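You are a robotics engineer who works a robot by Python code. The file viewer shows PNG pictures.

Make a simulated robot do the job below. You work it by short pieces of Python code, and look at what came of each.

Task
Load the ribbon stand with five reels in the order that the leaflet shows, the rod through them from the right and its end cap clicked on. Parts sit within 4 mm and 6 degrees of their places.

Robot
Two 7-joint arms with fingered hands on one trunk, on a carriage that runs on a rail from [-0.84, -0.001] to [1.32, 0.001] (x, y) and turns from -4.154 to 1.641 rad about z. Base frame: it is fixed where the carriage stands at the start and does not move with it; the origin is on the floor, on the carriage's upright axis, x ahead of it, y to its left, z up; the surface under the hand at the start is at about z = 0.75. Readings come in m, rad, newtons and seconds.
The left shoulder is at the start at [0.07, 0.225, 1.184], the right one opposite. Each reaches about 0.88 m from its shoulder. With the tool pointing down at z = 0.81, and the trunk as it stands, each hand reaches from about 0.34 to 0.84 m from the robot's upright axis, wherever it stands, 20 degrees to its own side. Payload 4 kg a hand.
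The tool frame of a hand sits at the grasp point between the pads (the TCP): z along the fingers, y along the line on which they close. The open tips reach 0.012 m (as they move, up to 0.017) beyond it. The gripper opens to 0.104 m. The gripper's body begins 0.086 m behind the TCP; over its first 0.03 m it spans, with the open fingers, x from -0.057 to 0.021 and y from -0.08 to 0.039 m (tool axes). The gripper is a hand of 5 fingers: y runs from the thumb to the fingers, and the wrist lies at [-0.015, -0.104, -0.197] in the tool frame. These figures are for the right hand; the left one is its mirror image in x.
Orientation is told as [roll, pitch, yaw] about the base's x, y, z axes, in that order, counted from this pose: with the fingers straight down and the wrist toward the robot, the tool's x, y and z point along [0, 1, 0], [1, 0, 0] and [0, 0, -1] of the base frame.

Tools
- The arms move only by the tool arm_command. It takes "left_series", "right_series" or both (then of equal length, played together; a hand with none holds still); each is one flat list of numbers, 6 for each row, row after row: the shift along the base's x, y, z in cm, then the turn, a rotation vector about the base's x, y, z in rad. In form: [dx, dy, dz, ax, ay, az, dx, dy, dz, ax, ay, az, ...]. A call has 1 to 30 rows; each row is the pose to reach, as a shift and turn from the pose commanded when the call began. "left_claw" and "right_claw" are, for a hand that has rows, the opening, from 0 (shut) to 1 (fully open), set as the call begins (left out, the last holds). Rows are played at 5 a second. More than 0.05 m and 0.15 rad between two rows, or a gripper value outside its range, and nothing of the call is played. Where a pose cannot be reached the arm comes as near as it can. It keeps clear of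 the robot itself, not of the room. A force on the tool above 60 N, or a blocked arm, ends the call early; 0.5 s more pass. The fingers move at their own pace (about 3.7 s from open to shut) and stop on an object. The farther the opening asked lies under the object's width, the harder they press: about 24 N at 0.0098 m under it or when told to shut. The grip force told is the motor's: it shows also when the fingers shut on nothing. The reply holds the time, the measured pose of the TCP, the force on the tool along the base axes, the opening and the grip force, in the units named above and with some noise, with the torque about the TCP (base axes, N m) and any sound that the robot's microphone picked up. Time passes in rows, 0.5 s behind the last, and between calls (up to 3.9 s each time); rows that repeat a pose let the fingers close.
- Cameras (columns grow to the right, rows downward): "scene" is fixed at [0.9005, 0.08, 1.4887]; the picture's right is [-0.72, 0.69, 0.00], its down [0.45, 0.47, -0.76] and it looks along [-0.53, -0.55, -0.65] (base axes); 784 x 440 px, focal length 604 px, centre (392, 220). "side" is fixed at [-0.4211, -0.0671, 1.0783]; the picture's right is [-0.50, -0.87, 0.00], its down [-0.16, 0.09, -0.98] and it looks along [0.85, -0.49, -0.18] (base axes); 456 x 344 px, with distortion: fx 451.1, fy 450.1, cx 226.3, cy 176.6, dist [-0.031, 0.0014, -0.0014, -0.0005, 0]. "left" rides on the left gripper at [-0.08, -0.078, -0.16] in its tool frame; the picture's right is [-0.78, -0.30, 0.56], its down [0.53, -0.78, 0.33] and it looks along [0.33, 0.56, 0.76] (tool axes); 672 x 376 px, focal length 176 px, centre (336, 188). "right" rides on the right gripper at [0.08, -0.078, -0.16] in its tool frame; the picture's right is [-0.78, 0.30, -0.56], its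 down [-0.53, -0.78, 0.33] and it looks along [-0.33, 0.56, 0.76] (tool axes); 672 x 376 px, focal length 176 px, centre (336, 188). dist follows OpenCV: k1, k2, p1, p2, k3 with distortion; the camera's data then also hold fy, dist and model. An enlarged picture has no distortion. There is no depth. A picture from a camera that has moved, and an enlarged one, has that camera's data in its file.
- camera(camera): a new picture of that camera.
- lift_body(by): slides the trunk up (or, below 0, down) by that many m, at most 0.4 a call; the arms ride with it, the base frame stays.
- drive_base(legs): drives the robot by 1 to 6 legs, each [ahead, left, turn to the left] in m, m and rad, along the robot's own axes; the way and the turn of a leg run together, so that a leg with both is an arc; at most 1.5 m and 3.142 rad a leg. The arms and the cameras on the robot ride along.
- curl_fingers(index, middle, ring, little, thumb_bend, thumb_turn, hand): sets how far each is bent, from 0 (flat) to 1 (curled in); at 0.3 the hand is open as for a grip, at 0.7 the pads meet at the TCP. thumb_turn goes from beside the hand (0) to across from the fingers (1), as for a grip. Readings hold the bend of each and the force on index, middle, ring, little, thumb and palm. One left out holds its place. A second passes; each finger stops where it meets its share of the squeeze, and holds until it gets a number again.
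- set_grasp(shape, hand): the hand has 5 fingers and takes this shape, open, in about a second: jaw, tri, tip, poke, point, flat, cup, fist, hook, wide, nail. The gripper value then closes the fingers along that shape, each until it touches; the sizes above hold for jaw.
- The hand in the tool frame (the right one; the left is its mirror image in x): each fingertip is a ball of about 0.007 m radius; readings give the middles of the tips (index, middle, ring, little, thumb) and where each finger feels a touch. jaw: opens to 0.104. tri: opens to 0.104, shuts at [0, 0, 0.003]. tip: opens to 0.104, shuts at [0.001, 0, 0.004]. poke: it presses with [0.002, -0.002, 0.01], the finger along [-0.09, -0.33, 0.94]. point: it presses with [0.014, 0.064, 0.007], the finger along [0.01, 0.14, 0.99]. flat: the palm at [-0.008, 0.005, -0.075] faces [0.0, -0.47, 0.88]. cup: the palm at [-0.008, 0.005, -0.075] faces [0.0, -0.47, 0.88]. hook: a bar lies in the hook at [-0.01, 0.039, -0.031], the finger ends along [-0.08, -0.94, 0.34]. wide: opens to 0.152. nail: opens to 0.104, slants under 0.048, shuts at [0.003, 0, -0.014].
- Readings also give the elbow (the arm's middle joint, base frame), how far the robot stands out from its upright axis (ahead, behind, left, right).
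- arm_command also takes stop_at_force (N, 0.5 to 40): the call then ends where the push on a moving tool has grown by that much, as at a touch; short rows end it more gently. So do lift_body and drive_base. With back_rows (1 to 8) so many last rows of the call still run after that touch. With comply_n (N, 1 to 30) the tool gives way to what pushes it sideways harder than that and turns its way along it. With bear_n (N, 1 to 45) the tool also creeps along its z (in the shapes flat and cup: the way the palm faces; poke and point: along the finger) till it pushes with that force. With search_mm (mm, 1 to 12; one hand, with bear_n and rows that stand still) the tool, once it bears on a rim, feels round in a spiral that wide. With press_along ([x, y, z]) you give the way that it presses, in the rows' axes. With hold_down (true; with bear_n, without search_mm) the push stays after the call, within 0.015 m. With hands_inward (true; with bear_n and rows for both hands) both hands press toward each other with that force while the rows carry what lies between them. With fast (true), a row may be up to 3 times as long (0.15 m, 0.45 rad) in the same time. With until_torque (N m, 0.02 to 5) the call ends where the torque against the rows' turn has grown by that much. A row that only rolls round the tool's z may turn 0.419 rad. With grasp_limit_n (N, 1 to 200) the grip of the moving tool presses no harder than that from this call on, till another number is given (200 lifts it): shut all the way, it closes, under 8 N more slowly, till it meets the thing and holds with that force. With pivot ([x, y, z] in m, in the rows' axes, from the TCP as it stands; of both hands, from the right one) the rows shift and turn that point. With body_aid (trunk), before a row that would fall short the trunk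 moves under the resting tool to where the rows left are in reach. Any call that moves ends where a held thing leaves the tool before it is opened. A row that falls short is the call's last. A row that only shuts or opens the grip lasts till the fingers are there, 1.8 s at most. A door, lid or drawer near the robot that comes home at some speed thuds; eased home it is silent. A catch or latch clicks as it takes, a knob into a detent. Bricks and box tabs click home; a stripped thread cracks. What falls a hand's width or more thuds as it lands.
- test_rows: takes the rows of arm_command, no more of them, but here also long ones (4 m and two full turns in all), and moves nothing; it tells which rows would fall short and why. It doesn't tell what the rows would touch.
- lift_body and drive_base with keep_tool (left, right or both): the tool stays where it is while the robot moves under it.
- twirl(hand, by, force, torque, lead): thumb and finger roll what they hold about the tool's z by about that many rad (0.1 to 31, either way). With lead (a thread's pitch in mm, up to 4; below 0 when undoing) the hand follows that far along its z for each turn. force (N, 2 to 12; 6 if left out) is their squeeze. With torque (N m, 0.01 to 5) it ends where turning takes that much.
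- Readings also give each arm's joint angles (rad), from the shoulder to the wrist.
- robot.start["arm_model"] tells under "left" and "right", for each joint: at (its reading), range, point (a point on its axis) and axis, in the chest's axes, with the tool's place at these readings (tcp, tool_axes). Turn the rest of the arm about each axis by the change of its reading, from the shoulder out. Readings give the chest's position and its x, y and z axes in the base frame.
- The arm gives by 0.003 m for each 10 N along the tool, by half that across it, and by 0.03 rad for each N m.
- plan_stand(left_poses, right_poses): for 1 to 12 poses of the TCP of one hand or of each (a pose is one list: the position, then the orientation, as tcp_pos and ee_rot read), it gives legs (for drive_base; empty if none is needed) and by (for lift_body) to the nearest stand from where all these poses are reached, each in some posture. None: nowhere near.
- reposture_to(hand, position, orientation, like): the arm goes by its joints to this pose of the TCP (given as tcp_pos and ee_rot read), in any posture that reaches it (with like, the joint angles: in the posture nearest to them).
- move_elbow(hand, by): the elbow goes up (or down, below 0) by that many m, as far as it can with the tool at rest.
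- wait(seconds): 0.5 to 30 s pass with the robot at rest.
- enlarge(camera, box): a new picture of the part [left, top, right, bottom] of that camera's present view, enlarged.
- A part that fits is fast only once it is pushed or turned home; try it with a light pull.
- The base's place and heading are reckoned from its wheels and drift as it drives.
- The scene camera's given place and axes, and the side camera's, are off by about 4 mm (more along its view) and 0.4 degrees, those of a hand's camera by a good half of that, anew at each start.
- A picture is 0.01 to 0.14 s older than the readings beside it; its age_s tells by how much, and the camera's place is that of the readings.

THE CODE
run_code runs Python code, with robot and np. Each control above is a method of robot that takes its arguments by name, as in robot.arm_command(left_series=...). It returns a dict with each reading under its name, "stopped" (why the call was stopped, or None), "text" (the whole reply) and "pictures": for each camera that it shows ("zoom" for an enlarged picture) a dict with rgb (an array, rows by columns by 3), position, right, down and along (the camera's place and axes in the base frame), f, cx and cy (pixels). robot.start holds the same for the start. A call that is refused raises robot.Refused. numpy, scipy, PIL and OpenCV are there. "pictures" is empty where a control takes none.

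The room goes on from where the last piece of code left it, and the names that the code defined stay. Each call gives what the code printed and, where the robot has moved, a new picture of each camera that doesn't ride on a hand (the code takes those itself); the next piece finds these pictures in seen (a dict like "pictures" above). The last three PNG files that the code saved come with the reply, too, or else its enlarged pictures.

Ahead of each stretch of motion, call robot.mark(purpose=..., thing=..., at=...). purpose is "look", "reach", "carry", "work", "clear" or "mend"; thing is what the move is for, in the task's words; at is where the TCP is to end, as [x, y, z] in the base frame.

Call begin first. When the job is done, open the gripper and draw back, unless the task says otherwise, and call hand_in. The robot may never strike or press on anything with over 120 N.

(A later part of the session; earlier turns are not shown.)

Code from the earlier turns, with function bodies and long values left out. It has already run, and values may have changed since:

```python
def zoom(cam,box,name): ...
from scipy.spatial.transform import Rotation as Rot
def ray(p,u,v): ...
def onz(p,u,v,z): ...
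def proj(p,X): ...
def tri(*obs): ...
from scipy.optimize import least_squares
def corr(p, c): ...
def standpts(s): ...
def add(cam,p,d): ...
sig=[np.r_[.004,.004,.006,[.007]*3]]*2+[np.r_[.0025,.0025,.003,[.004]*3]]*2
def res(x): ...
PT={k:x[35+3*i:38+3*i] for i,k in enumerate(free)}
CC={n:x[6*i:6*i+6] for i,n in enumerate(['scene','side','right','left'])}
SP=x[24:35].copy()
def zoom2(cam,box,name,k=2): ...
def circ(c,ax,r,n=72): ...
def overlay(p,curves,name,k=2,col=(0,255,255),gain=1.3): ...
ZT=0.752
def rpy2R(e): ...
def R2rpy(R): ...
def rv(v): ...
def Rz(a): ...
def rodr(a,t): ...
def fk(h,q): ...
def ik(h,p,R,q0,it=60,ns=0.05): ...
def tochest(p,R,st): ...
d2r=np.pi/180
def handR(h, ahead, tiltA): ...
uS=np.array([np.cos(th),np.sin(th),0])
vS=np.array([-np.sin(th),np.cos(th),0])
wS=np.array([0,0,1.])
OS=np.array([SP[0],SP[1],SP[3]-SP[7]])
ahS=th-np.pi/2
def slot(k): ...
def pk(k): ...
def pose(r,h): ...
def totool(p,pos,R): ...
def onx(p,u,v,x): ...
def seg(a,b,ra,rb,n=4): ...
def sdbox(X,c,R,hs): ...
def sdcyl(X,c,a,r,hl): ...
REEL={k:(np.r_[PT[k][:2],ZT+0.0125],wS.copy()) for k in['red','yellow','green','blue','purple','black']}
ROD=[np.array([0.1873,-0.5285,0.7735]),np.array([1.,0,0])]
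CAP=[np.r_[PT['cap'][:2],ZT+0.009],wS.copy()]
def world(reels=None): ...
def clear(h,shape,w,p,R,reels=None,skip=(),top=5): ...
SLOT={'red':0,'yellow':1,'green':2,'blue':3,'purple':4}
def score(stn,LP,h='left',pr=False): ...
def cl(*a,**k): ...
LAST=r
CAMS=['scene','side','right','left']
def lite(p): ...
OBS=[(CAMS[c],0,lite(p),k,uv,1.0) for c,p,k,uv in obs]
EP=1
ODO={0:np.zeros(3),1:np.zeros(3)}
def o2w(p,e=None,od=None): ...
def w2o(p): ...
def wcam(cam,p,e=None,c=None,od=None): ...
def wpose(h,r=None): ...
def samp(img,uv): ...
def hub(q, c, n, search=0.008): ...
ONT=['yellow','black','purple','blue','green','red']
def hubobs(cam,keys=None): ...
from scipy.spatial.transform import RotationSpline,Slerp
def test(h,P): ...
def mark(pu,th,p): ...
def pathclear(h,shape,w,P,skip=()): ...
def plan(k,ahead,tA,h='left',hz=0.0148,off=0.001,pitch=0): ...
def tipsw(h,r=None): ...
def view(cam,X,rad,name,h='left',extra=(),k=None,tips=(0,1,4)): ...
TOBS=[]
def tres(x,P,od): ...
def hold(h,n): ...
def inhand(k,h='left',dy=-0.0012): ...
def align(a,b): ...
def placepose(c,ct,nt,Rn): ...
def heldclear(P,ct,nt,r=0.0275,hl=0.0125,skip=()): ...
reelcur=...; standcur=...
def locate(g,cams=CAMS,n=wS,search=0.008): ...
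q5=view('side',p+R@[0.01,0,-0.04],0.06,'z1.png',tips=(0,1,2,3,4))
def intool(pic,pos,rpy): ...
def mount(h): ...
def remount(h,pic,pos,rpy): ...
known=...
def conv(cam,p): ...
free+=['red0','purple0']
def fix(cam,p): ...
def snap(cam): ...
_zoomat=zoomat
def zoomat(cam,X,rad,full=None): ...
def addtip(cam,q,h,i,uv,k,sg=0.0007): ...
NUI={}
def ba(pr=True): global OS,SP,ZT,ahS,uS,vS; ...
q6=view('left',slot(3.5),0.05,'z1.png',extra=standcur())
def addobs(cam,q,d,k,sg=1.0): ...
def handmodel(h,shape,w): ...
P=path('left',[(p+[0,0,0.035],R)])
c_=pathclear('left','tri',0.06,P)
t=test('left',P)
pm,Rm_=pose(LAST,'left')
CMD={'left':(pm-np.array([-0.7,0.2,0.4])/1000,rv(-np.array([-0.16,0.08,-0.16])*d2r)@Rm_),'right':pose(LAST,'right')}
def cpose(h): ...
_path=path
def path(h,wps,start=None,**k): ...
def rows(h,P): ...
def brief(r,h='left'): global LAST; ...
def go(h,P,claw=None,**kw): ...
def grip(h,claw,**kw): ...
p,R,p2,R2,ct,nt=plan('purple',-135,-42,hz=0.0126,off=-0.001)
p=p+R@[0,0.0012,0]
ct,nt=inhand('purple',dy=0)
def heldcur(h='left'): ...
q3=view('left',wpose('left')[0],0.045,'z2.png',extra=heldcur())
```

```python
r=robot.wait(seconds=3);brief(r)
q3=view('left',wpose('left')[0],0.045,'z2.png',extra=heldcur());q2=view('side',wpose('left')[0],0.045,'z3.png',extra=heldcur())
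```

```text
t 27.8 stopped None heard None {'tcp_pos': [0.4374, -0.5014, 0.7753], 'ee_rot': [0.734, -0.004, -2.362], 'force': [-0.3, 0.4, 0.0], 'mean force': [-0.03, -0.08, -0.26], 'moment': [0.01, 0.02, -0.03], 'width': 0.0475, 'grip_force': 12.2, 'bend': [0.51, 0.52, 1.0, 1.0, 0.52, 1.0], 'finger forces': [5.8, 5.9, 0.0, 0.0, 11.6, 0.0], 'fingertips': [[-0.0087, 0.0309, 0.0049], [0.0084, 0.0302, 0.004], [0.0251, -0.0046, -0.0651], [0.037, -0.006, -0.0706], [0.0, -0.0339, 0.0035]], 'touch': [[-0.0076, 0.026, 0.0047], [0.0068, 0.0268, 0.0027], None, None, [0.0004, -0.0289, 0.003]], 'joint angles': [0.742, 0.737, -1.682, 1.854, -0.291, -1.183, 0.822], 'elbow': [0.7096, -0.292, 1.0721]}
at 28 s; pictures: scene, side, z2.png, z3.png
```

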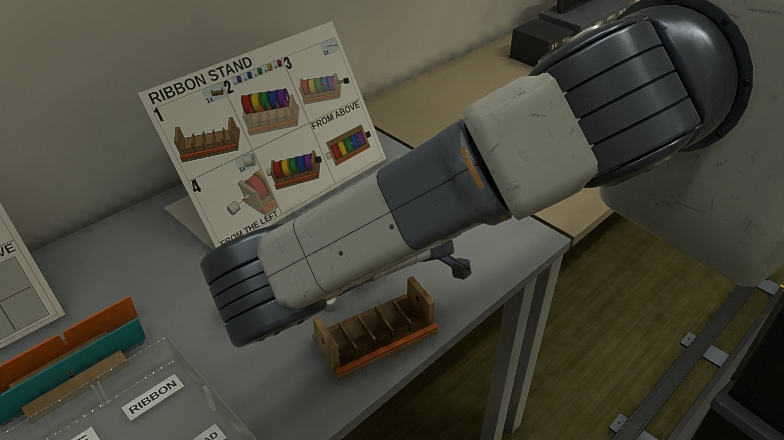

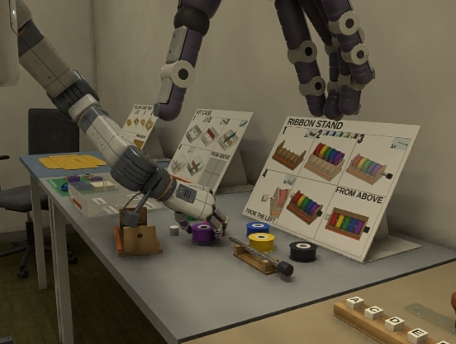

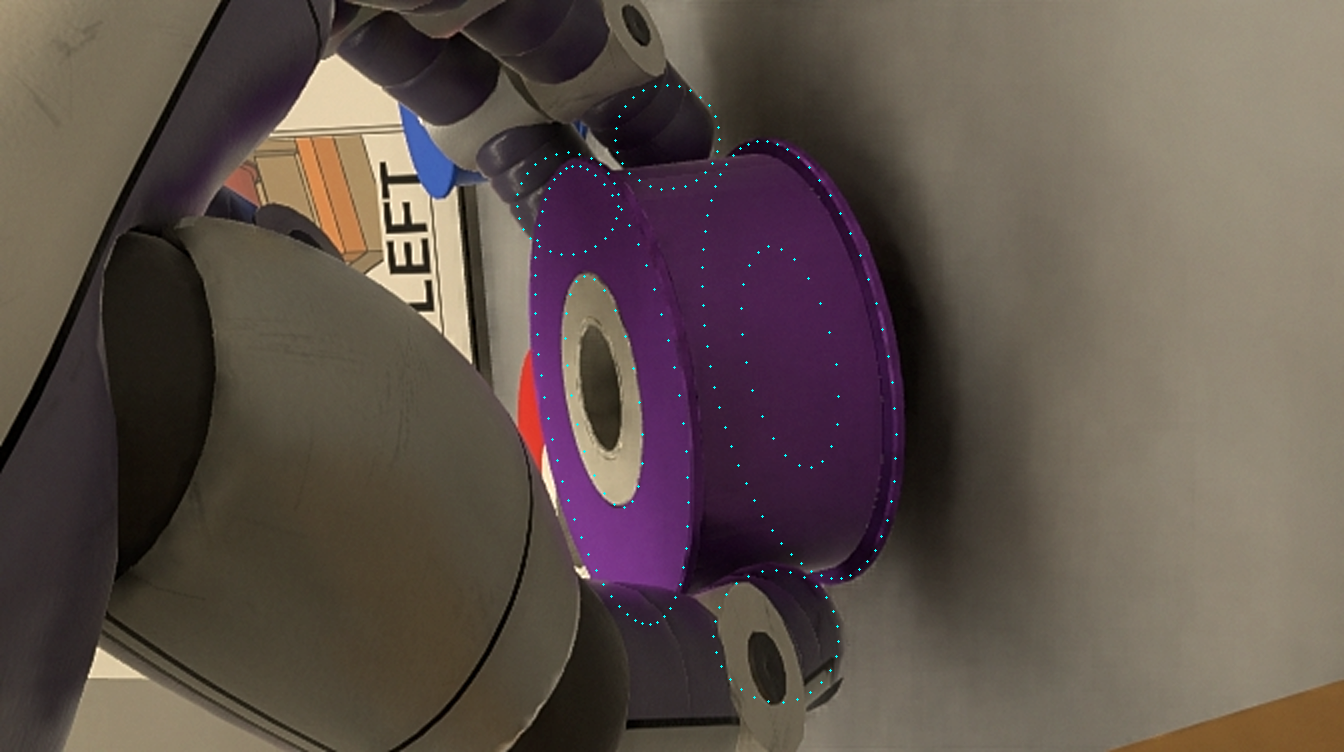

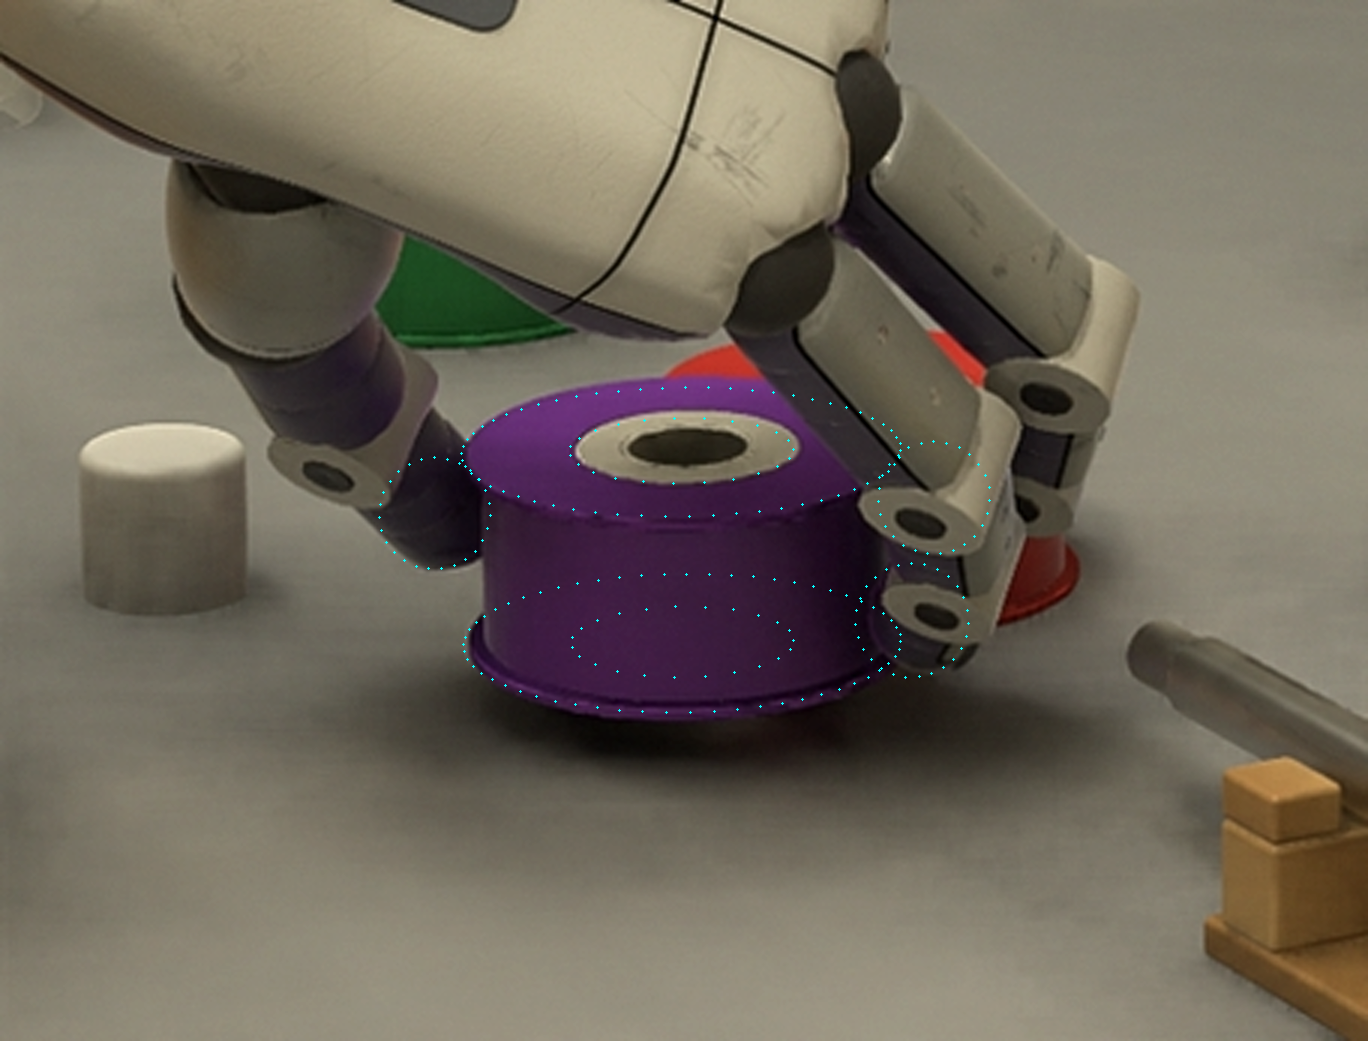

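```python
from scipy.ndimage import gaussian_filter
def handsdf(h):
    S,N=handmodel(h,LAST[h+'_shape'] if LAST[h+'_shape'] in('tri','tip','jaw') else 'tip',LAST[h+'_width']);S=S[[n not in('cam','wrist') for n in N]];p,R=wpose(h);C=S[:,:3]@R.T+p
    return lambda X:(np.linalg.norm(X[:,None]-C[None],axis=2)-S[:,3]).min(1)
def visible(q,X,fs):
    d=q['position']-X;L=np.linalg.norm(d,axis=1);d/=L[:,None];ok=np.ones(len(X),bool)
    for t in np.r_[np.arange(0.001,0.03,0.001),np.arange(0.03,0.14,0.003)]:
        Y=X+t*d
        for f in fs: ok&=f(Y)>-0.0002
    return ok
def edgefit(views,model,x0,sg0,occl,searches=(0.003,0.002,0.001,0.0007),pr=True):
    # model(x)-> points X, tangents T, own sdf
    x=np.array(x0,float);ims=[[gaussian_filter(np.sqrt(q['rgb'][...,c].astype(float)),0.9) for c in range(3)] for q in views]
    for srch in searches:
        X,T,own=model(x);data=[]
        for q,im in zip(views,ims):
            H,W=im[0].shape;uv=proj(q,X);t=proj(q,X+1e-4*T)-uv;t/=np.linalg.norm(t,axis=1)[:,None]+1e-12;n=np.c_[-t[:,1],t[:,0]]
            ppm=q['f']/((X-q['position'])@q['along']).mean();s=np.linspace(-1,1,31)*max(srch*ppm,2.5)
            ok=visible(q,X,list(occl)+([own] if own else []))&(uv[:,0]>3)&(uv[:,0]<W-3)&(uv[:,1]>3)&(uv[:,1]<H-3)
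            U=(uv[:,None]+s[None,:,None]*n[:,None]).reshape(-1,2);nn=np.repeat(n,31,0);tt=np.repeat(t,31,0)
            g=np.sqrt(sum((sum(samp(c,U+nn+k*tt)-samp(c,U-nn+k*tt) for k in(-2,0,2))/3)**2 for c in im)).reshape(-1,31)
            i=(g*np.exp(-0.5*(np.linspace(-1,1,31)/0.9)**2)).argmax(1);ok&=(g[np.arange(len(i)),i]>0.3)&(i>0)&(i<30)
            data.append((q,ok,(uv+s[i][:,None]*n)[ok],n[ok],ppm))
        def res(x):
            X=model(x)[0];return np.concatenate([((proj(q,X[ok])-tg)*n).sum(1)/ppm/0.0003 for q,ok,tg,n,ppm in data]+[(x-x0)/sg0])
        f=least_squares(res,x,loss='cauchy',f_scale=max(1,srch/0.001),x_scale=sg0);x=f.x
    if pr: print('  fit',[int(d[1].sum()) for d in data],'inl',np.mean(abs(f.fun)<1.2).round(2),'dx(mm,mrad)',((x-x0)*1000).round(1))
    return x
def basis(n):
    a=np.cross(n,[0.3,0.5,0.81]);a/=np.linalg.norm(a);return a,np.cross(n,a)
def circT(c,n,r,m):
    X=circ(c,n,r,m+1)[:-1];return X,np.cross(n,X-c)/r
HW=0.0128
def fitreel(views,c0,n0,occl,**k):
    a,b=basis(n0)
    def un(x): n=n0+x[3]*a+x[4]*b;return c0+x[:3],n/np.linalg.norm(n)
    def model(x):
        c,n=un(x);L=[circT(c+s*n,n,r,m) for s in(-HW,HW) for r,m in((.0275,70),(.014,50),(.0073,20))]
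        return np.vstack([l[0] for l in L]),np.vstack([l[1] for l in L]),lambda X:sdcyl(X,c,n,0.0268,HW)
    return un(edgefit(views,model,np.zeros(5),np.r_[[.003]*3,.1,.1],occl,**k))
def getv(cam,X,rad):
    z=zoomat(cam,np.array(X),rad)
    if z is None: return None
    q=wcam(cam,z);q['raw']=z;return q
p,R=wpose('left')
for vs_ in([q3],[q2],[q2,q3]):
    c,n=fitreel(vs_,p+R@ct,R@nt,[handsdf('left')]);print(R.T@(c-p),R.T@n)
ct,nt=R.T@(c-p),R.T@n
ONT.remove('purple');del REEL['purple']
pp,Rp=placepose(slot(4)+0.0005*uS,ct,nt,R2);p0,Ra=cpose('left')
Rm=Slerp([0,1],Rot.from_matrix([Ra,Rp]))
PA=path('left',[(p0+[-0.002,0.012,0.02],Rm(0.04).as_matrix()),(p0+(pp-p0)*0.4+[0,0,0.035],Rm(0.6).as_matrix()),(p0+(pp-p0)*0.65+[0,0,0.058],Rm(0.88).as_matrix()),(pp+[0,0,0.05],Rp)],va=0.1,vs=0.025)
print(len(PA),pathclear('left','tri',0.05,PA),heldclear(PA,ct,nt));t=test('left',PA)
if 'every row is in reach' in t['text']:
    mark('carry','purple reel',pp);r=go('left',path('left',[PA[2],PA[12]],va=0.1,vs=0.025))
    q3=view('left',wpose('left')[0],0.045,'z2.png',extra=heldcur());q2=view('side',wpose('left')[0],0.045,'z3.png',extra=heldcur())
```

```text
fit [132] inl 0.96 dx(mm,mrad) [-0.8  2.   0.7 38.4 -5.1]
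[-0.0021 -0.0017  0.0027] [ 0.6408  0.0105 -0.7677]
  fit [131] inl 0.97 dx(mm,mrad) [-2.8  0.5  1.  39.8 -7.9]
[-0.0021  0.0007  0.0023] [ 0.6392  0.0081 -0.769 ]
  fit [131, 131] inl 0.85 dx(mm,mrad) [ 0.3 -0.8 -0.1 43.6 -6.9]
[-0.0006 -0.0005  0.0052] [ 0.6366  0.01   -0.7711]
18 [(19.0, 'table', 'idxtip', 0), (24.2, 'rod', 'idx', 0), (26.3, 'red', 'midtip', 0), (27.2, 'wallR', 'midtip', 17), (32.8, 'div', 'thtip', 10)] [(5.3, 'wallR', 17), (5.4, 'red', 0), (16.9, 'table', 0), (33.2, 'div', 17)]
18 rows: every row is in reach
left fingertips at the last pose, as now bent (base frame): [[0.431, -0.384, 0.852], [0.442, -0.385, 0.838], [0.512, -0.365, 0.869], [0.524, -0.367, 0.863], [0.452, -0.322, 0.845]]
t 30.8 stopped None heard None {'tcp_pos': [0.4425, -0.4268, 0.8367], 'ee_rot': [-0.484, -0.092, -1.932], 'force': [0.3, -0.4, -0.2], 'moment': [-0.01, 0.0, -0.01], 'width': 0.0475, 'grip_force': 11.8, 'bend': [0.52, 0.52, 1.0, 1.0, 0.52, 1.0], 'finger forces': [5.7, 5.9, 0.0, 0.0, 11.6, 0.0], 'fingertips': [[-0.0087, 0.0309, 0.0049], [0.0084, 0.0302, 0.004], [0.0251, -0.0046, -0.0651], [0.037, -0.006, -0.0706], [0.0, -0.0339, 0.0035]], 'touch': [[-0.0078, 0.0257, 0.0054], [0.008, 0.0264, 0.0036], None, None, [-0.0003, -0.0296, 0.0029]], 'joint angles': [0.618, 1.213, -1.426, 2.023, 0.278, -0.264, 1.382], 'elbow': [0.8132, -0.2101, 1.1615]}
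  err mm [ 0.6  1.1 -0.7] deg [-0.11  0.27 -0.3 ]
at 31 s; pictures: scene, side, z2.png, z3.png
```

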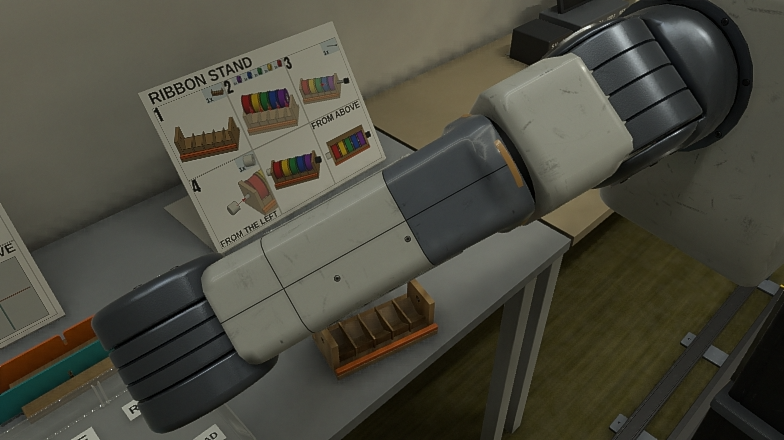

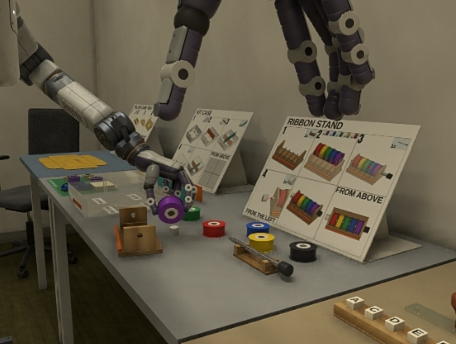

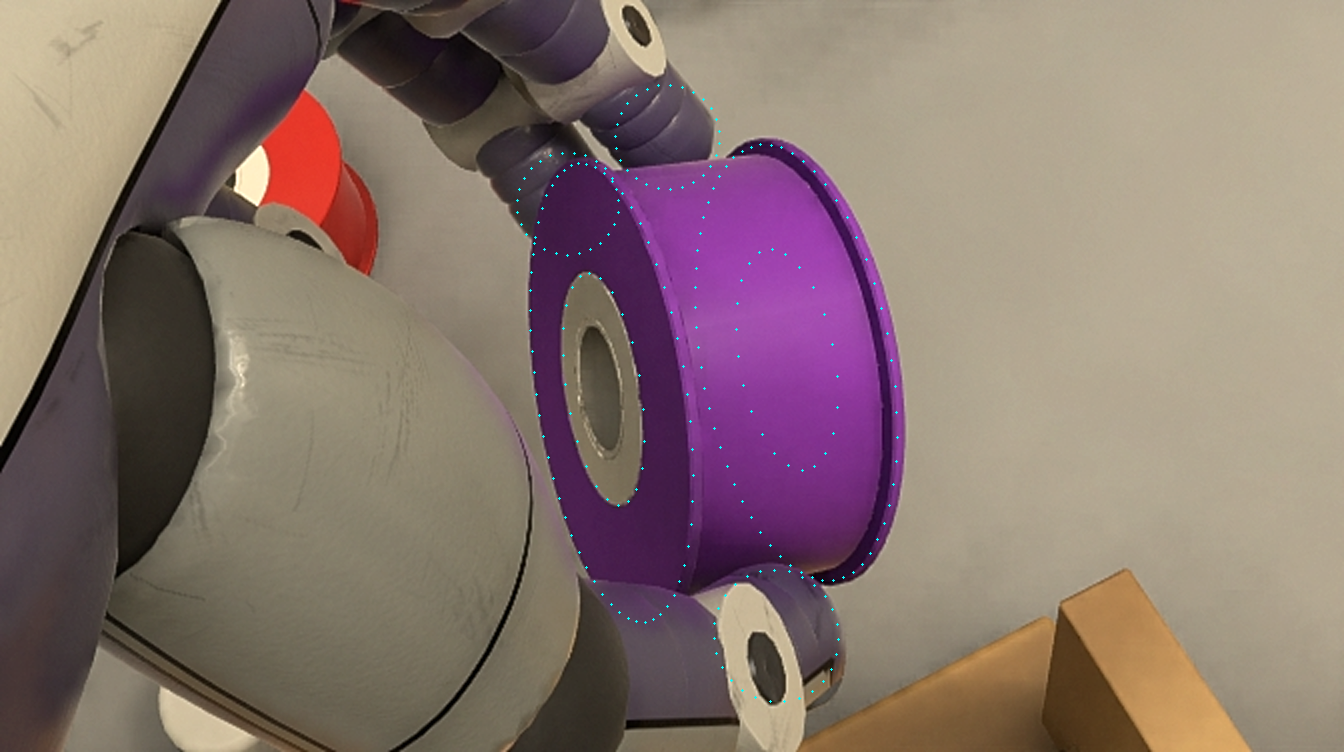

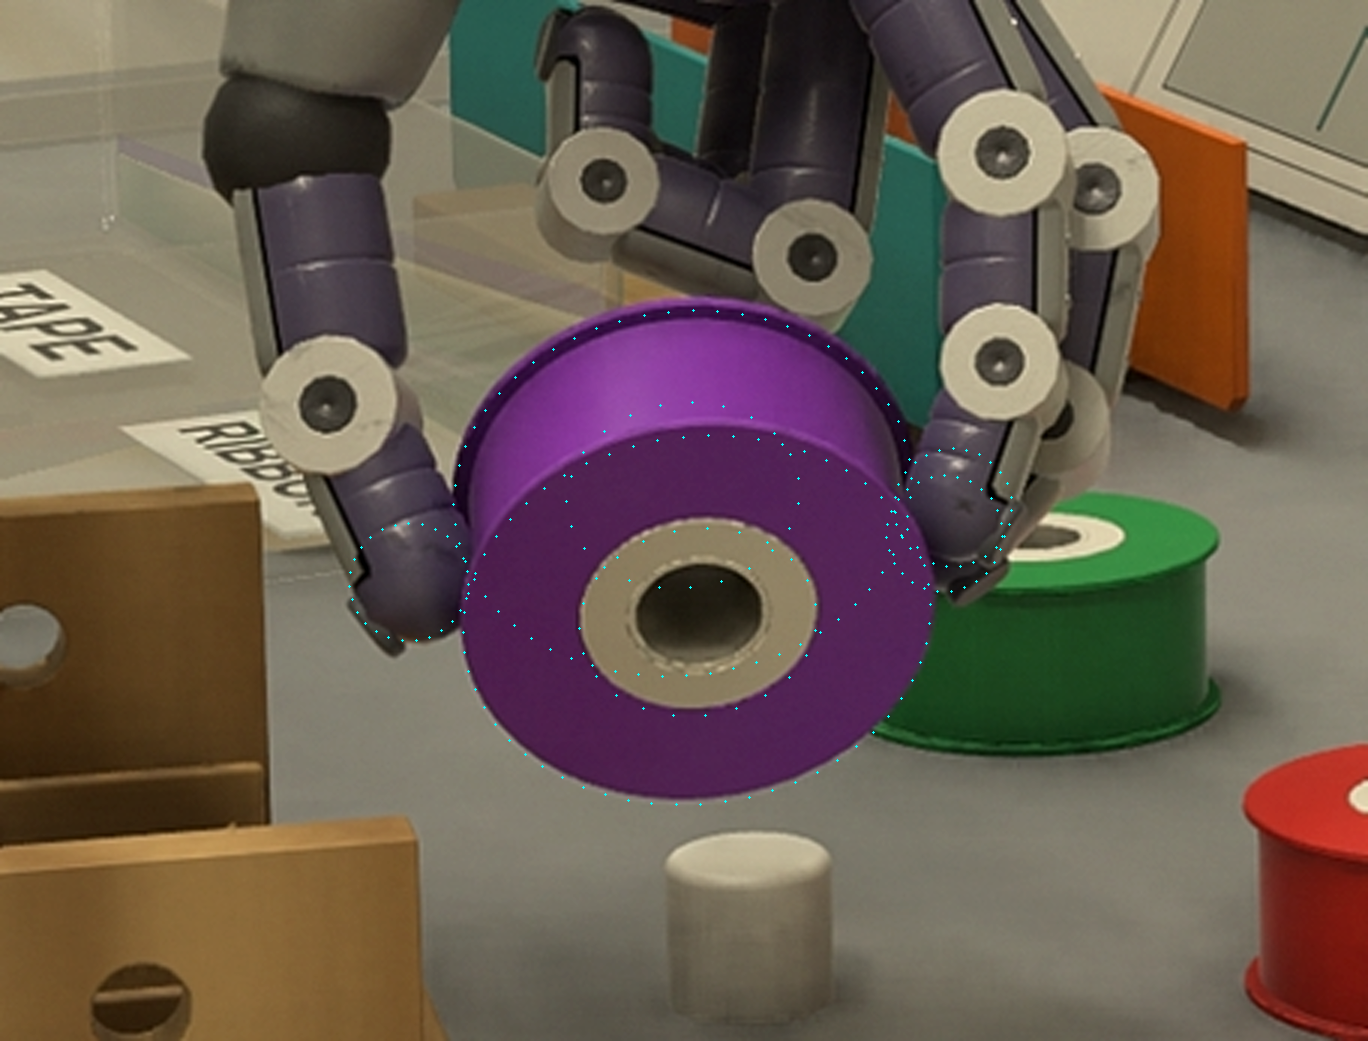

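```python
r=go('left',path('left',[(pp+[0,0,0.05],Rp)],va=0.1,vs=0.025))
def line(a,b,step=0.002):
    a=np.array(a,float);b=np.array(b,float);n=max(2,int(np.linalg.norm(b-a)/step));t=(np.arange(n)+0.5)/n
    return a+np.outer(t,b-a),np.tile((b-a)/np.linalg.norm(b-a),(n,1))
def standedges():
    L=[];H=SP[7];Li=SP[4];Lo=SP[4]+SP[5];W=0.032;hd=SP[7]-SP[8]
    for s in(1,-1):
        for l in(Li,Lo):
            L+=[line([s*l,-W,H],[s*l,W,H]),line([s*l,W,H],[s*l,W,-0.02]),line([s*l,-W,H],[s*l,-W,-0.02]),circT(np.array([s*l,0,0]),np.array([1.,0,0]),0.0058,20)]
        L+=[line([s*Li,W,H],[s*Lo,W,H],.001),line([s*Li,-W,H],[s*Lo,-W,H],.001)]
    for k in range(4):
        for d in(-.0014,.0014): L+=[line([(k-1.5)*.031+d,-.026,hd],[(k-1.5)*.031+d,.026,hd],.003)]
    return np.vstack([l[0] for l in L]),np.vstack([l[1] for l in L])
def standsdf(O,RS):
    m=SP[4]+SP[5]/2
    return lambda X:np.min([sdbox(X,O+RS@[s*m,0,SP[7]-0.03],RS,np.array([SP[5]/2,.032,.030])) for s in(1,-1)]+[sdbox(X,O+RS@[(k-1.5)*.031,0,SP[7]-SP[8]-0.015],RS,np.array([.0014,.028,.015])) for k in range(4)],0)
def fitstand(views,occl,sg=(.002,.002,.001,.01),**k):
    E,T=standedges();th=SP[2]
    def model(x):
        RS=Rz(th+x[3]);O=OS+Rz(th)@x[:3];return E@RS.T+O,T@RS.T,standsdf(O,RS)
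    x=edgefit(views,model,np.zeros(4),np.array(sg),occl,**k);return x,model(x)[0]
def reelsdf(c,n): return lambda X:sdcyl(X,c,n,0.0275,HW)
def toS(X): return np.c_[uS,vS,wS].T@(X-OS)
def measure(k,cams=('left','side'),save=True):
    p,R=wpose('left');c=p+R@ct;n=R@nt;hs_=handsdf('left');oth=[reelsdf(*v) for v in REEL.values()];RS=np.c_[uS,vS,wS];V={}
    for cam in cams:
        q=getv(cam,(c+slot(SLOT[k]))/2,0.065)
        if q is None: continue
        print(cam,'stand',end='');x,E=fitstand([q],[hs_,reelsdf(c,n)]+oth,sg=(.002,.002,.001,.003));q['position']=q['position']-RS@x[:3];V[cam]=q
    c2,n2=fitreel(list(V.values()),c,n,[hs_,standsdf(OS,RS)]+oth)
    print('reel rel slot mm',((toS(c2)-toS(slot(SLOT[k])))*1000).round(1),'axis',(RS.T@n2).round(3),'pred',((toS(c)-toS(slot(SLOT[k])))*1000).round(1))
    E=standedges()[0]@RS.T+OS
    if save:
        for i,(cam,q) in enumerate(V.items()):
            X=np.vstack(reelcur(c2,n2)+[E]);overlay(q,[X[visible(q,X,[standsdf(OS,RS),lambda X:sdcyl(X,c2,n2,0.0268,0.0125)]+oth)]],'z%d.png'%(i+1),3 if cam=='side' else 2)
    return c2,n2
c2,n2=measure('purple')
print(cl('left','tri',0.048,pp,Rp))
```

```text
t 32.3 stopped None heard None {'tcp_pos': [0.4481, -0.3567, 0.8461], 'ee_rot': [-0.878, -0.001, -1.798], 'force': [1.1, 0.4, -0.4], 'moment': [-0.01, 0.01, 0.0], 'width': 0.0475, 'grip_force': 11.5, 'bend': [0.52, 0.52, 1.0, 1.0, 0.52, 1.0], 'finger forces': [5.7, 5.9, 0.0, 0.0, 11.7, 0.1], 'fingertips': [[-0.0087, 0.0309, 0.0049], [0.0084, 0.0302, 0.004], [0.0251, -0.0046, -0.0651], [0.037, -0.006, -0.0706], [0.0, -0.0339, 0.0035]], 'touch': [[-0.0079, 0.0265, 0.0052], [0.0073, 0.0263, 0.0032], None, None, [0.0005, -0.0282, 0.0028]], 'joint angles': [-0.01, 1.272, -0.93, 2.026, 0.216, 0.077, 1.616], 'elbow': [0.8322, -0.1384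, 1.1511]}
  err mm [ 1.5 -1.  -1.2] deg [-0.1  -0.13  0.09]
left stand  fit [60] inl 0.86 dx(mm,mrad) [1.1 0.2 0.1 0.9]
side stand  fit [221] inl 0.75 dx(mm,mrad) [-0.9 -0.2  0.3 -2.2]
  fit [139, 168] inl 0.94 dx(mm,mrad) [-0.4  0.7  1.7 -3.6  6.7]
reel rel slot mm [ 1.7  0.  50.5] axis [ 1.     0.001 -0.005] pred [ 2.2 -0.6 48.8]
[(1.7, 'div', 'midtip'), (3.8, 'wallR', 'idxtip'), (14.0, 'base', 'midtip'), (15.7, 'wallL', 'palm'), (30.1, 'table', 'midtip')]
at 32 s; pictures: scene, side, z1.png, z2.png
```

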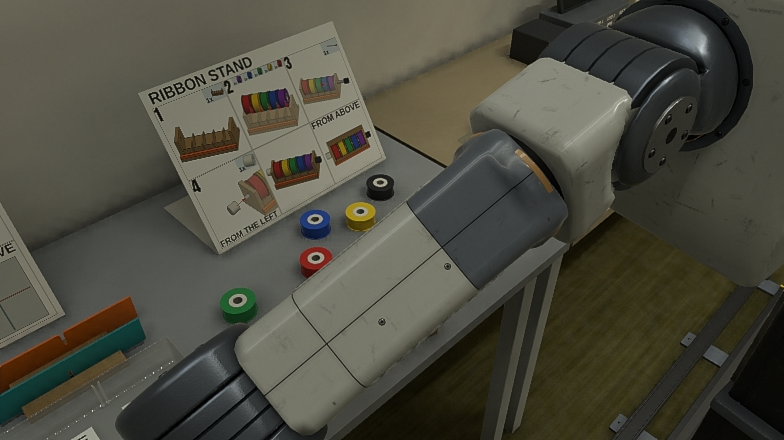

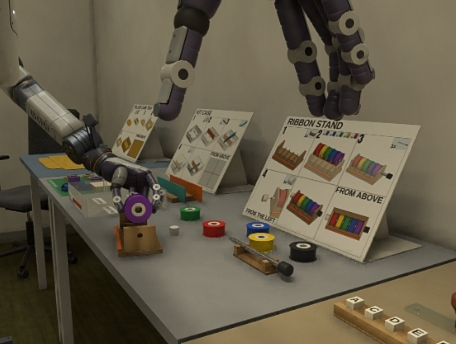

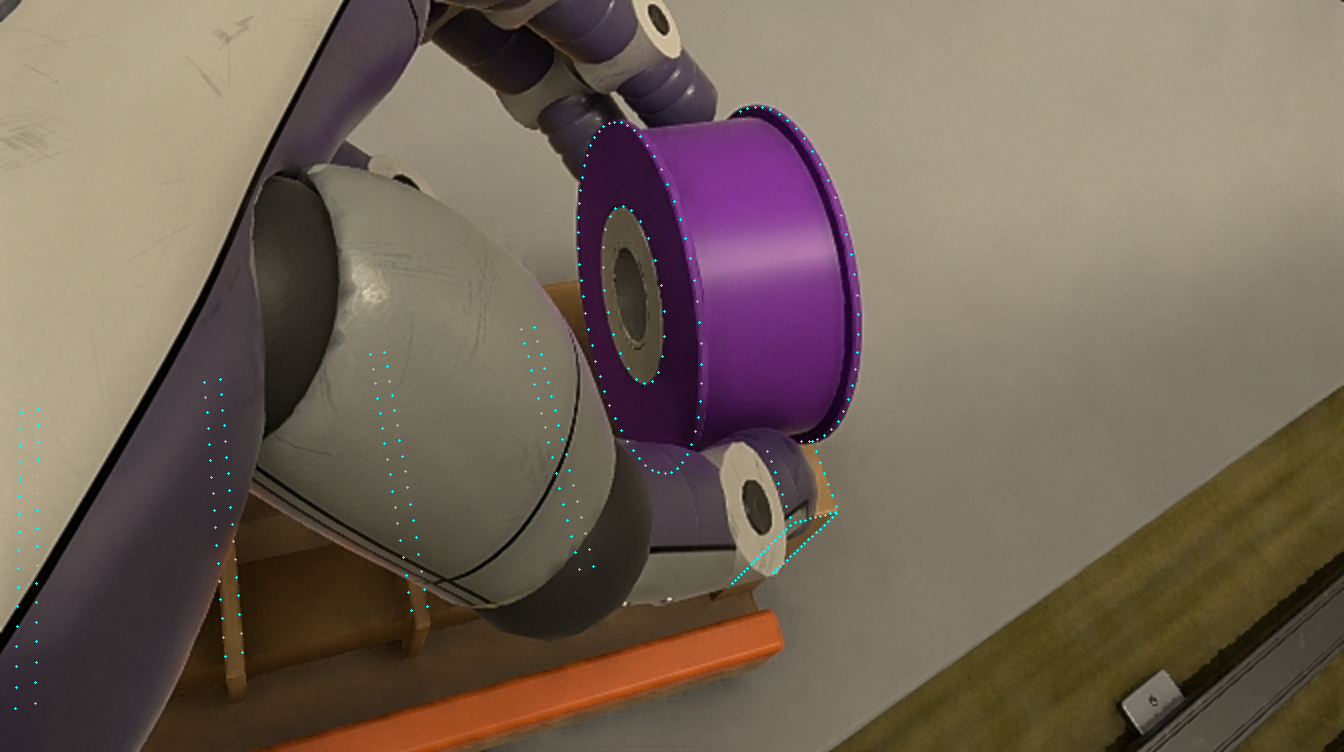

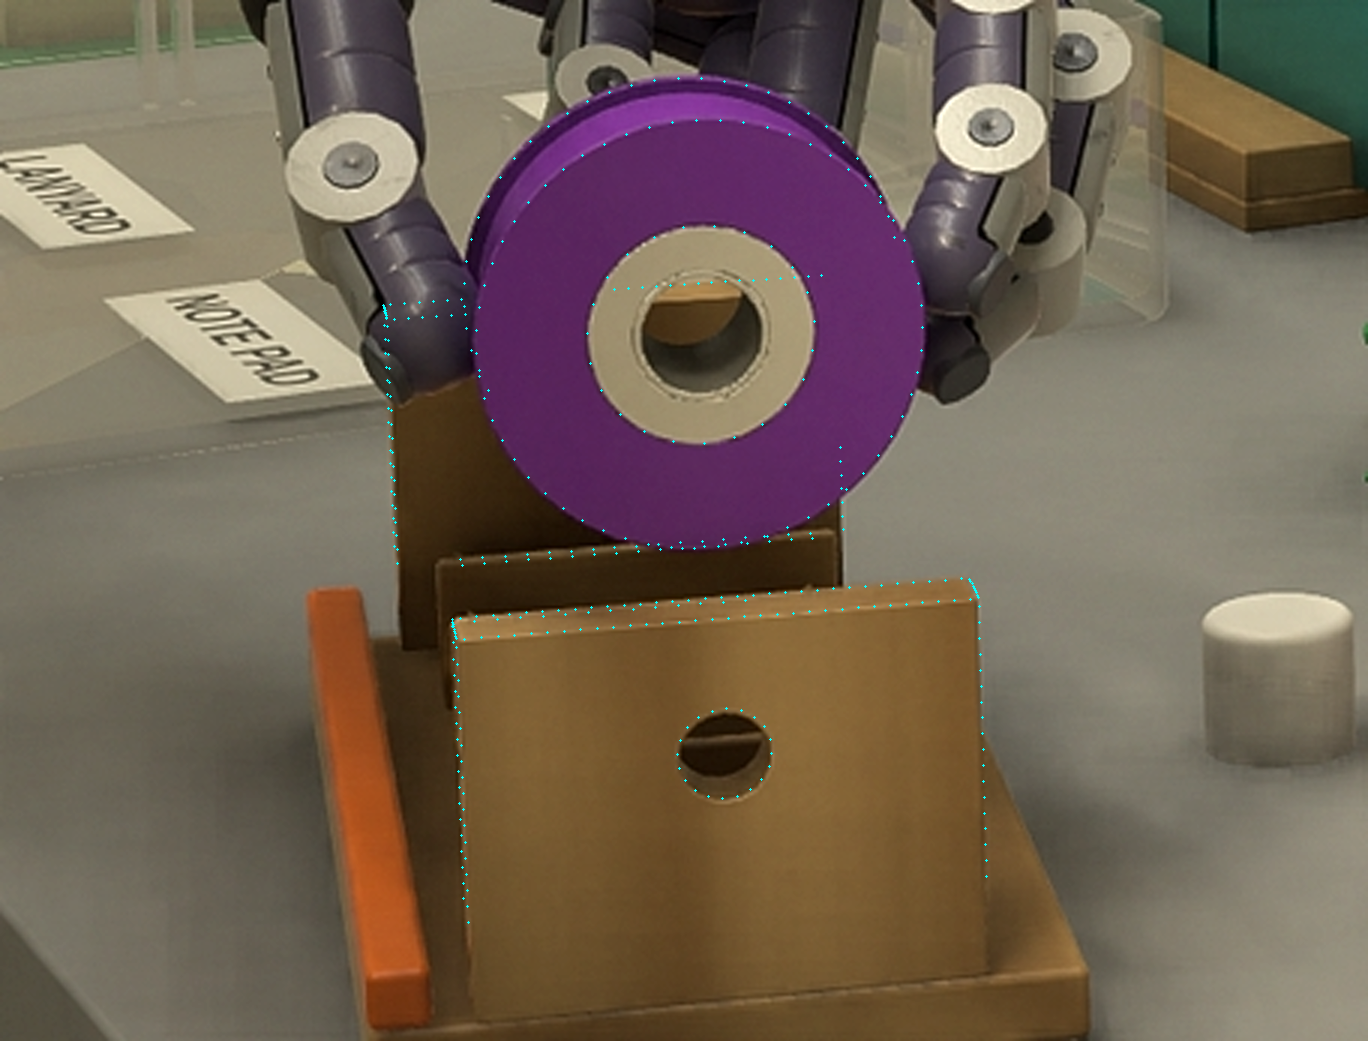

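```python
def reref(c2,n2,h='left'):
    p,R=wpose(h);return R.T@(c2-p),R.T@n2
ct,nt=reref(c2,n2)
pp,Rp=placepose(slot(4),ct,nt,cpose('left')[1])
r=go('left',path('left',[(pp+[0,0,0.02]+0.0002*uS,Rp)],vs=0.01),stop_at_force=4)
c2,n2=measure('purple')
```

```text
t 34.1 stopped None heard None {'tcp_pos': [0.447, -0.3552, 0.8157], 'ee_rot': [-0.879, -0.002, -1.801], 'force': [0.4, 0.2, -0.3], 'moment': [0.03, -0.01, -0.02], 'width': 0.0475, 'grip_force': 12.4, 'bend': [0.52, 0.52, 1.0, 1.0, 0.52, 1.0], 'finger forces': [5.7, 6.0, 0.0, 0.0, 11.6, 0.0], 'fingertips': [[-0.0087, 0.0309, 0.0049], [0.0084, 0.0302, 0.004], [0.0251, -0.0046, -0.0651], [0.037, -0.006, -0.0706], [0.0, -0.0339, 0.0035]], 'touch': [[-0.0076, 0.0263, 0.005], [0.0067, 0.0262, 0.0032], None, None, [0.0, -0.0291, 0.0032]], 'joint angles': [-0.002, 1.204, -0.967, 1.937, 0.195, 0.112, 1.59], 'elbow': [0.8266, -0.1369, 1.1297]}
  err mm [0.3 1.2 0.1] deg [-0.04  0.35 -0.13]
left stand  fit [61] inl 0.86 dx(mm,mrad) [ 0.6  0.5 -0.3 -0.4]
side stand  fit [172] inl 0.89 dx(mm,mrad) [-0.4  0.1 -0.   1. ]
  fit [139, 113] inl 0.91 dx(mm,mrad) [  0.3  -0.8   0.5 -11.2  -1.1]
reel rel slot mm [ 0.7  0.5 20.7] axis [ 1.     0.008 -0.011] pred [ 0.2  1.2 20.1]
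at 34 s; pictures: scene, side, z1.png, z2.png
```

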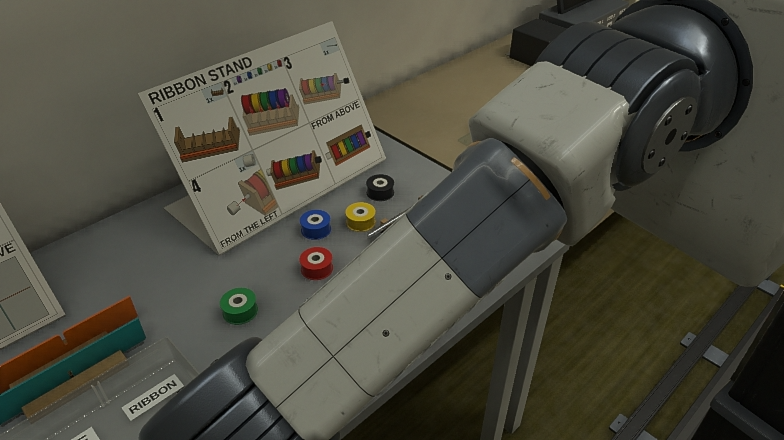

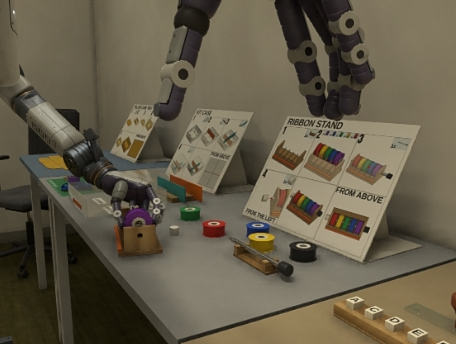

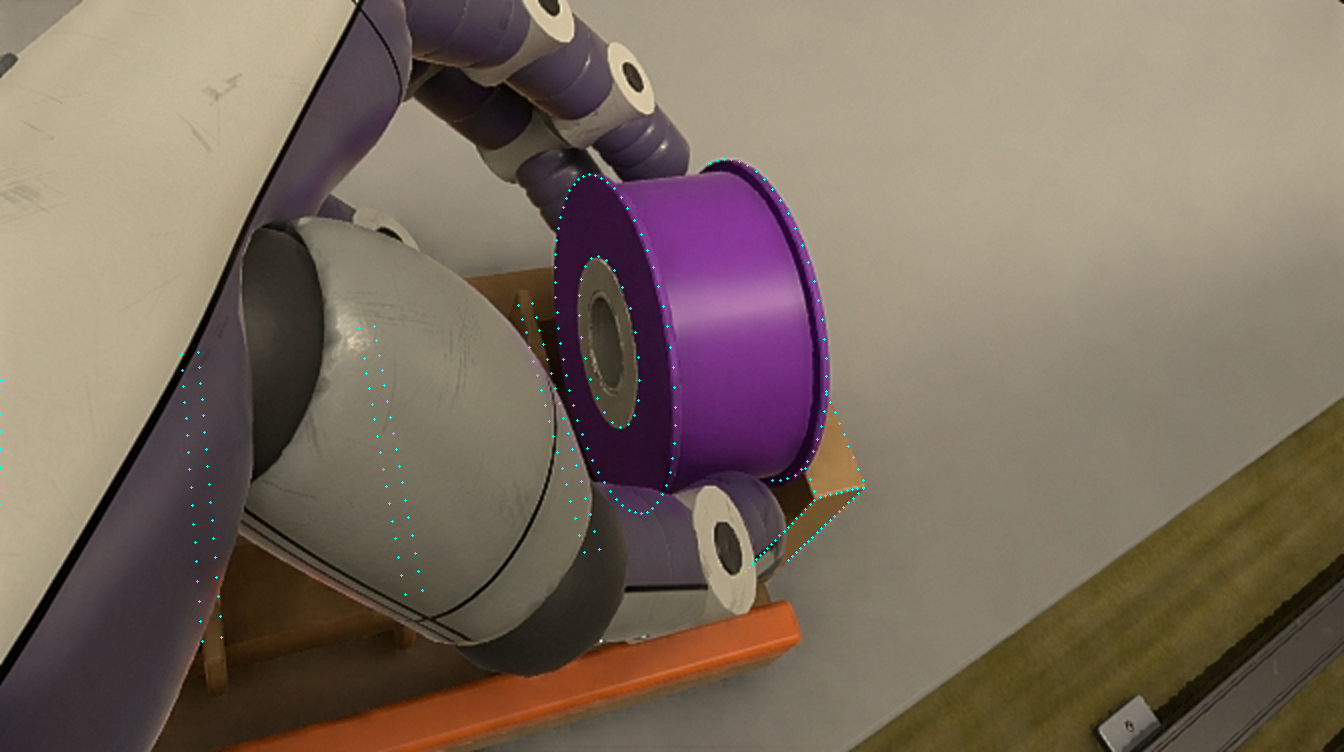

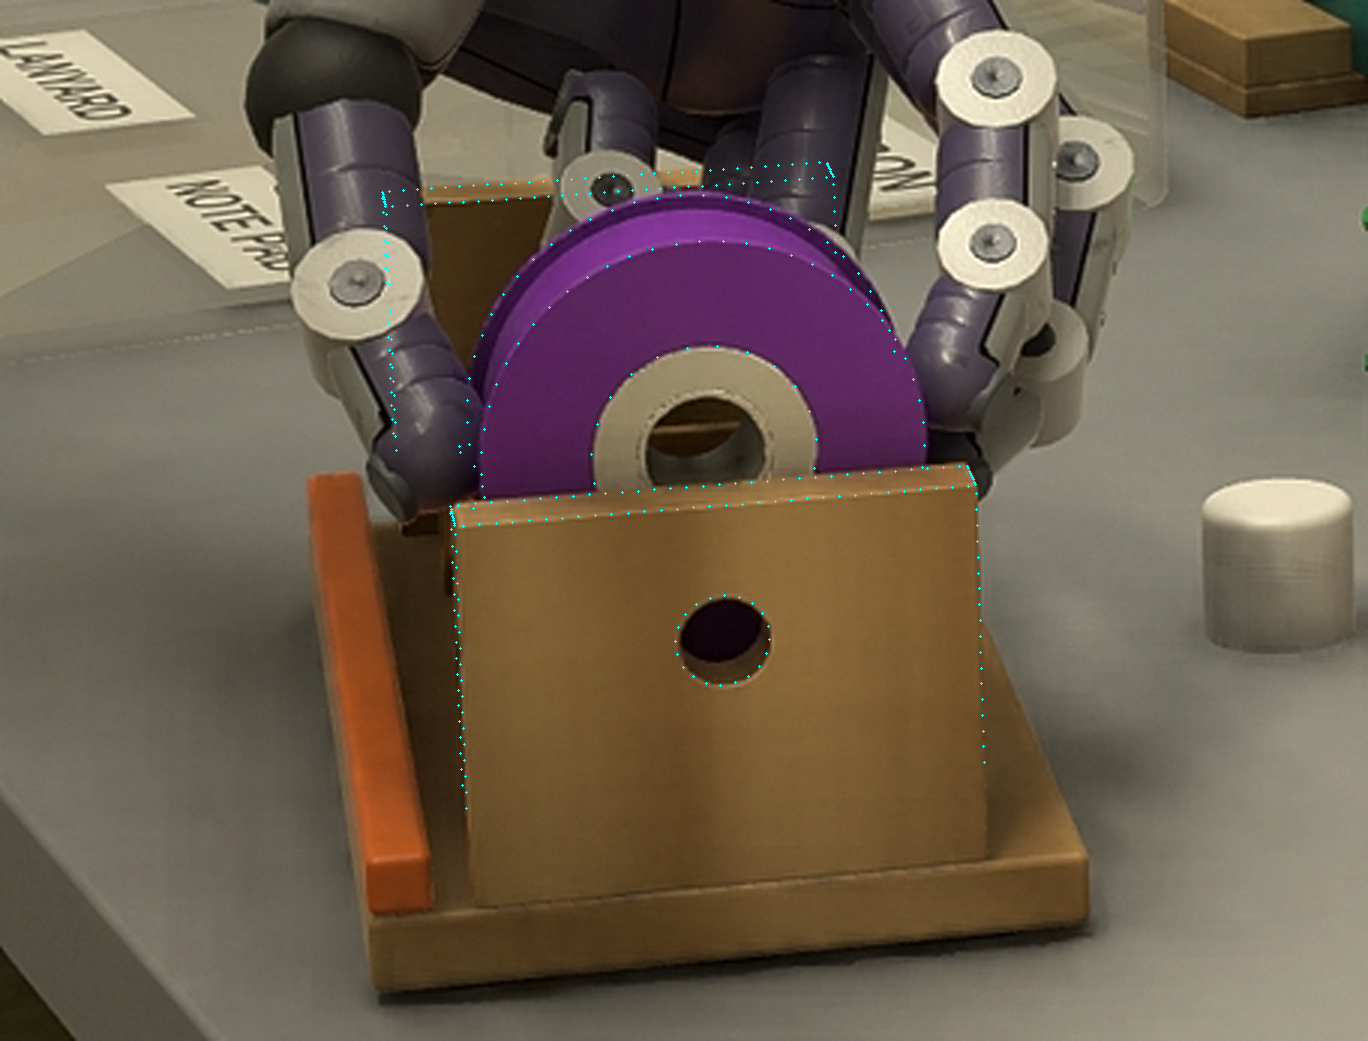

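```python
pc,Rc=cpose('left');tgt=pc+(slot(4)-c2)+0.0001*uS+[0,0,-0.0003]
r=go('left',path('left',[(np.r_[tgt[:2],pc[2]-0.003],Rc),(tgt,Rc)],vs=0.004),stop_at_force=3)
c2,n2=measure('purple')
```

```text
t 35.8 stopped None heard None {'tcp_pos': [0.4456, -0.3566, 0.7952], 'ee_rot': [-0.88, -0.002, -1.8], 'force': [-1.1, 0.3, 1.0], 'moment': [0.02, -0.03, 0.03], 'width': 0.0476, 'grip_force': 11.7, 'bend': [0.52, 0.52, 1.0, 1.0, 0.52, 1.0], 'finger forces': [5.7, 5.6, 0.1, 0.0, 11.9, 0.1], 'fingertips': [[-0.0087, 0.0309, 0.0049], [0.0084, 0.0302, 0.004], [0.0251, -0.0046, -0.0651], [0.037, -0.006, -0.0706], [0.0, -0.0339, 0.0035]], 'touch': [[-0.0084, 0.0256, 0.0046], [0.0071, 0.0252, 0.0025], None, None, [0.0008, -0.0289, 0.0027]], 'joint angles': [0.014, 1.155, -0.997, 1.866, 0.182, 0.14, 1.58], 'elbow': [0.8161, -0.1367, 1.1143]}
  err mm [-0.3  0.1  0.6] deg [-0.03  0.41 -0.08]
left stand  fit [123] inl 0.98 dx(mm,mrad) [ 0.3 -0.5  0.2 -2. ]
side stand  fit [164] inl 0.91 dx(mm,mrad) [ 0.5  0.1 -0.3  3.1]
  fit [130, 47] inl 0.76 dx(mm,mrad) [ 0.6 -0.1 -0.1 -4.5 -7.7]
reel rel slot mm [-0.2 -0.4 -0.5] axis [ 1.     0.007 -0.003] pred [-0.8 -0.5 -0.4]
at 36 s; pictures: scene, side, z1.png, z2.png
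```

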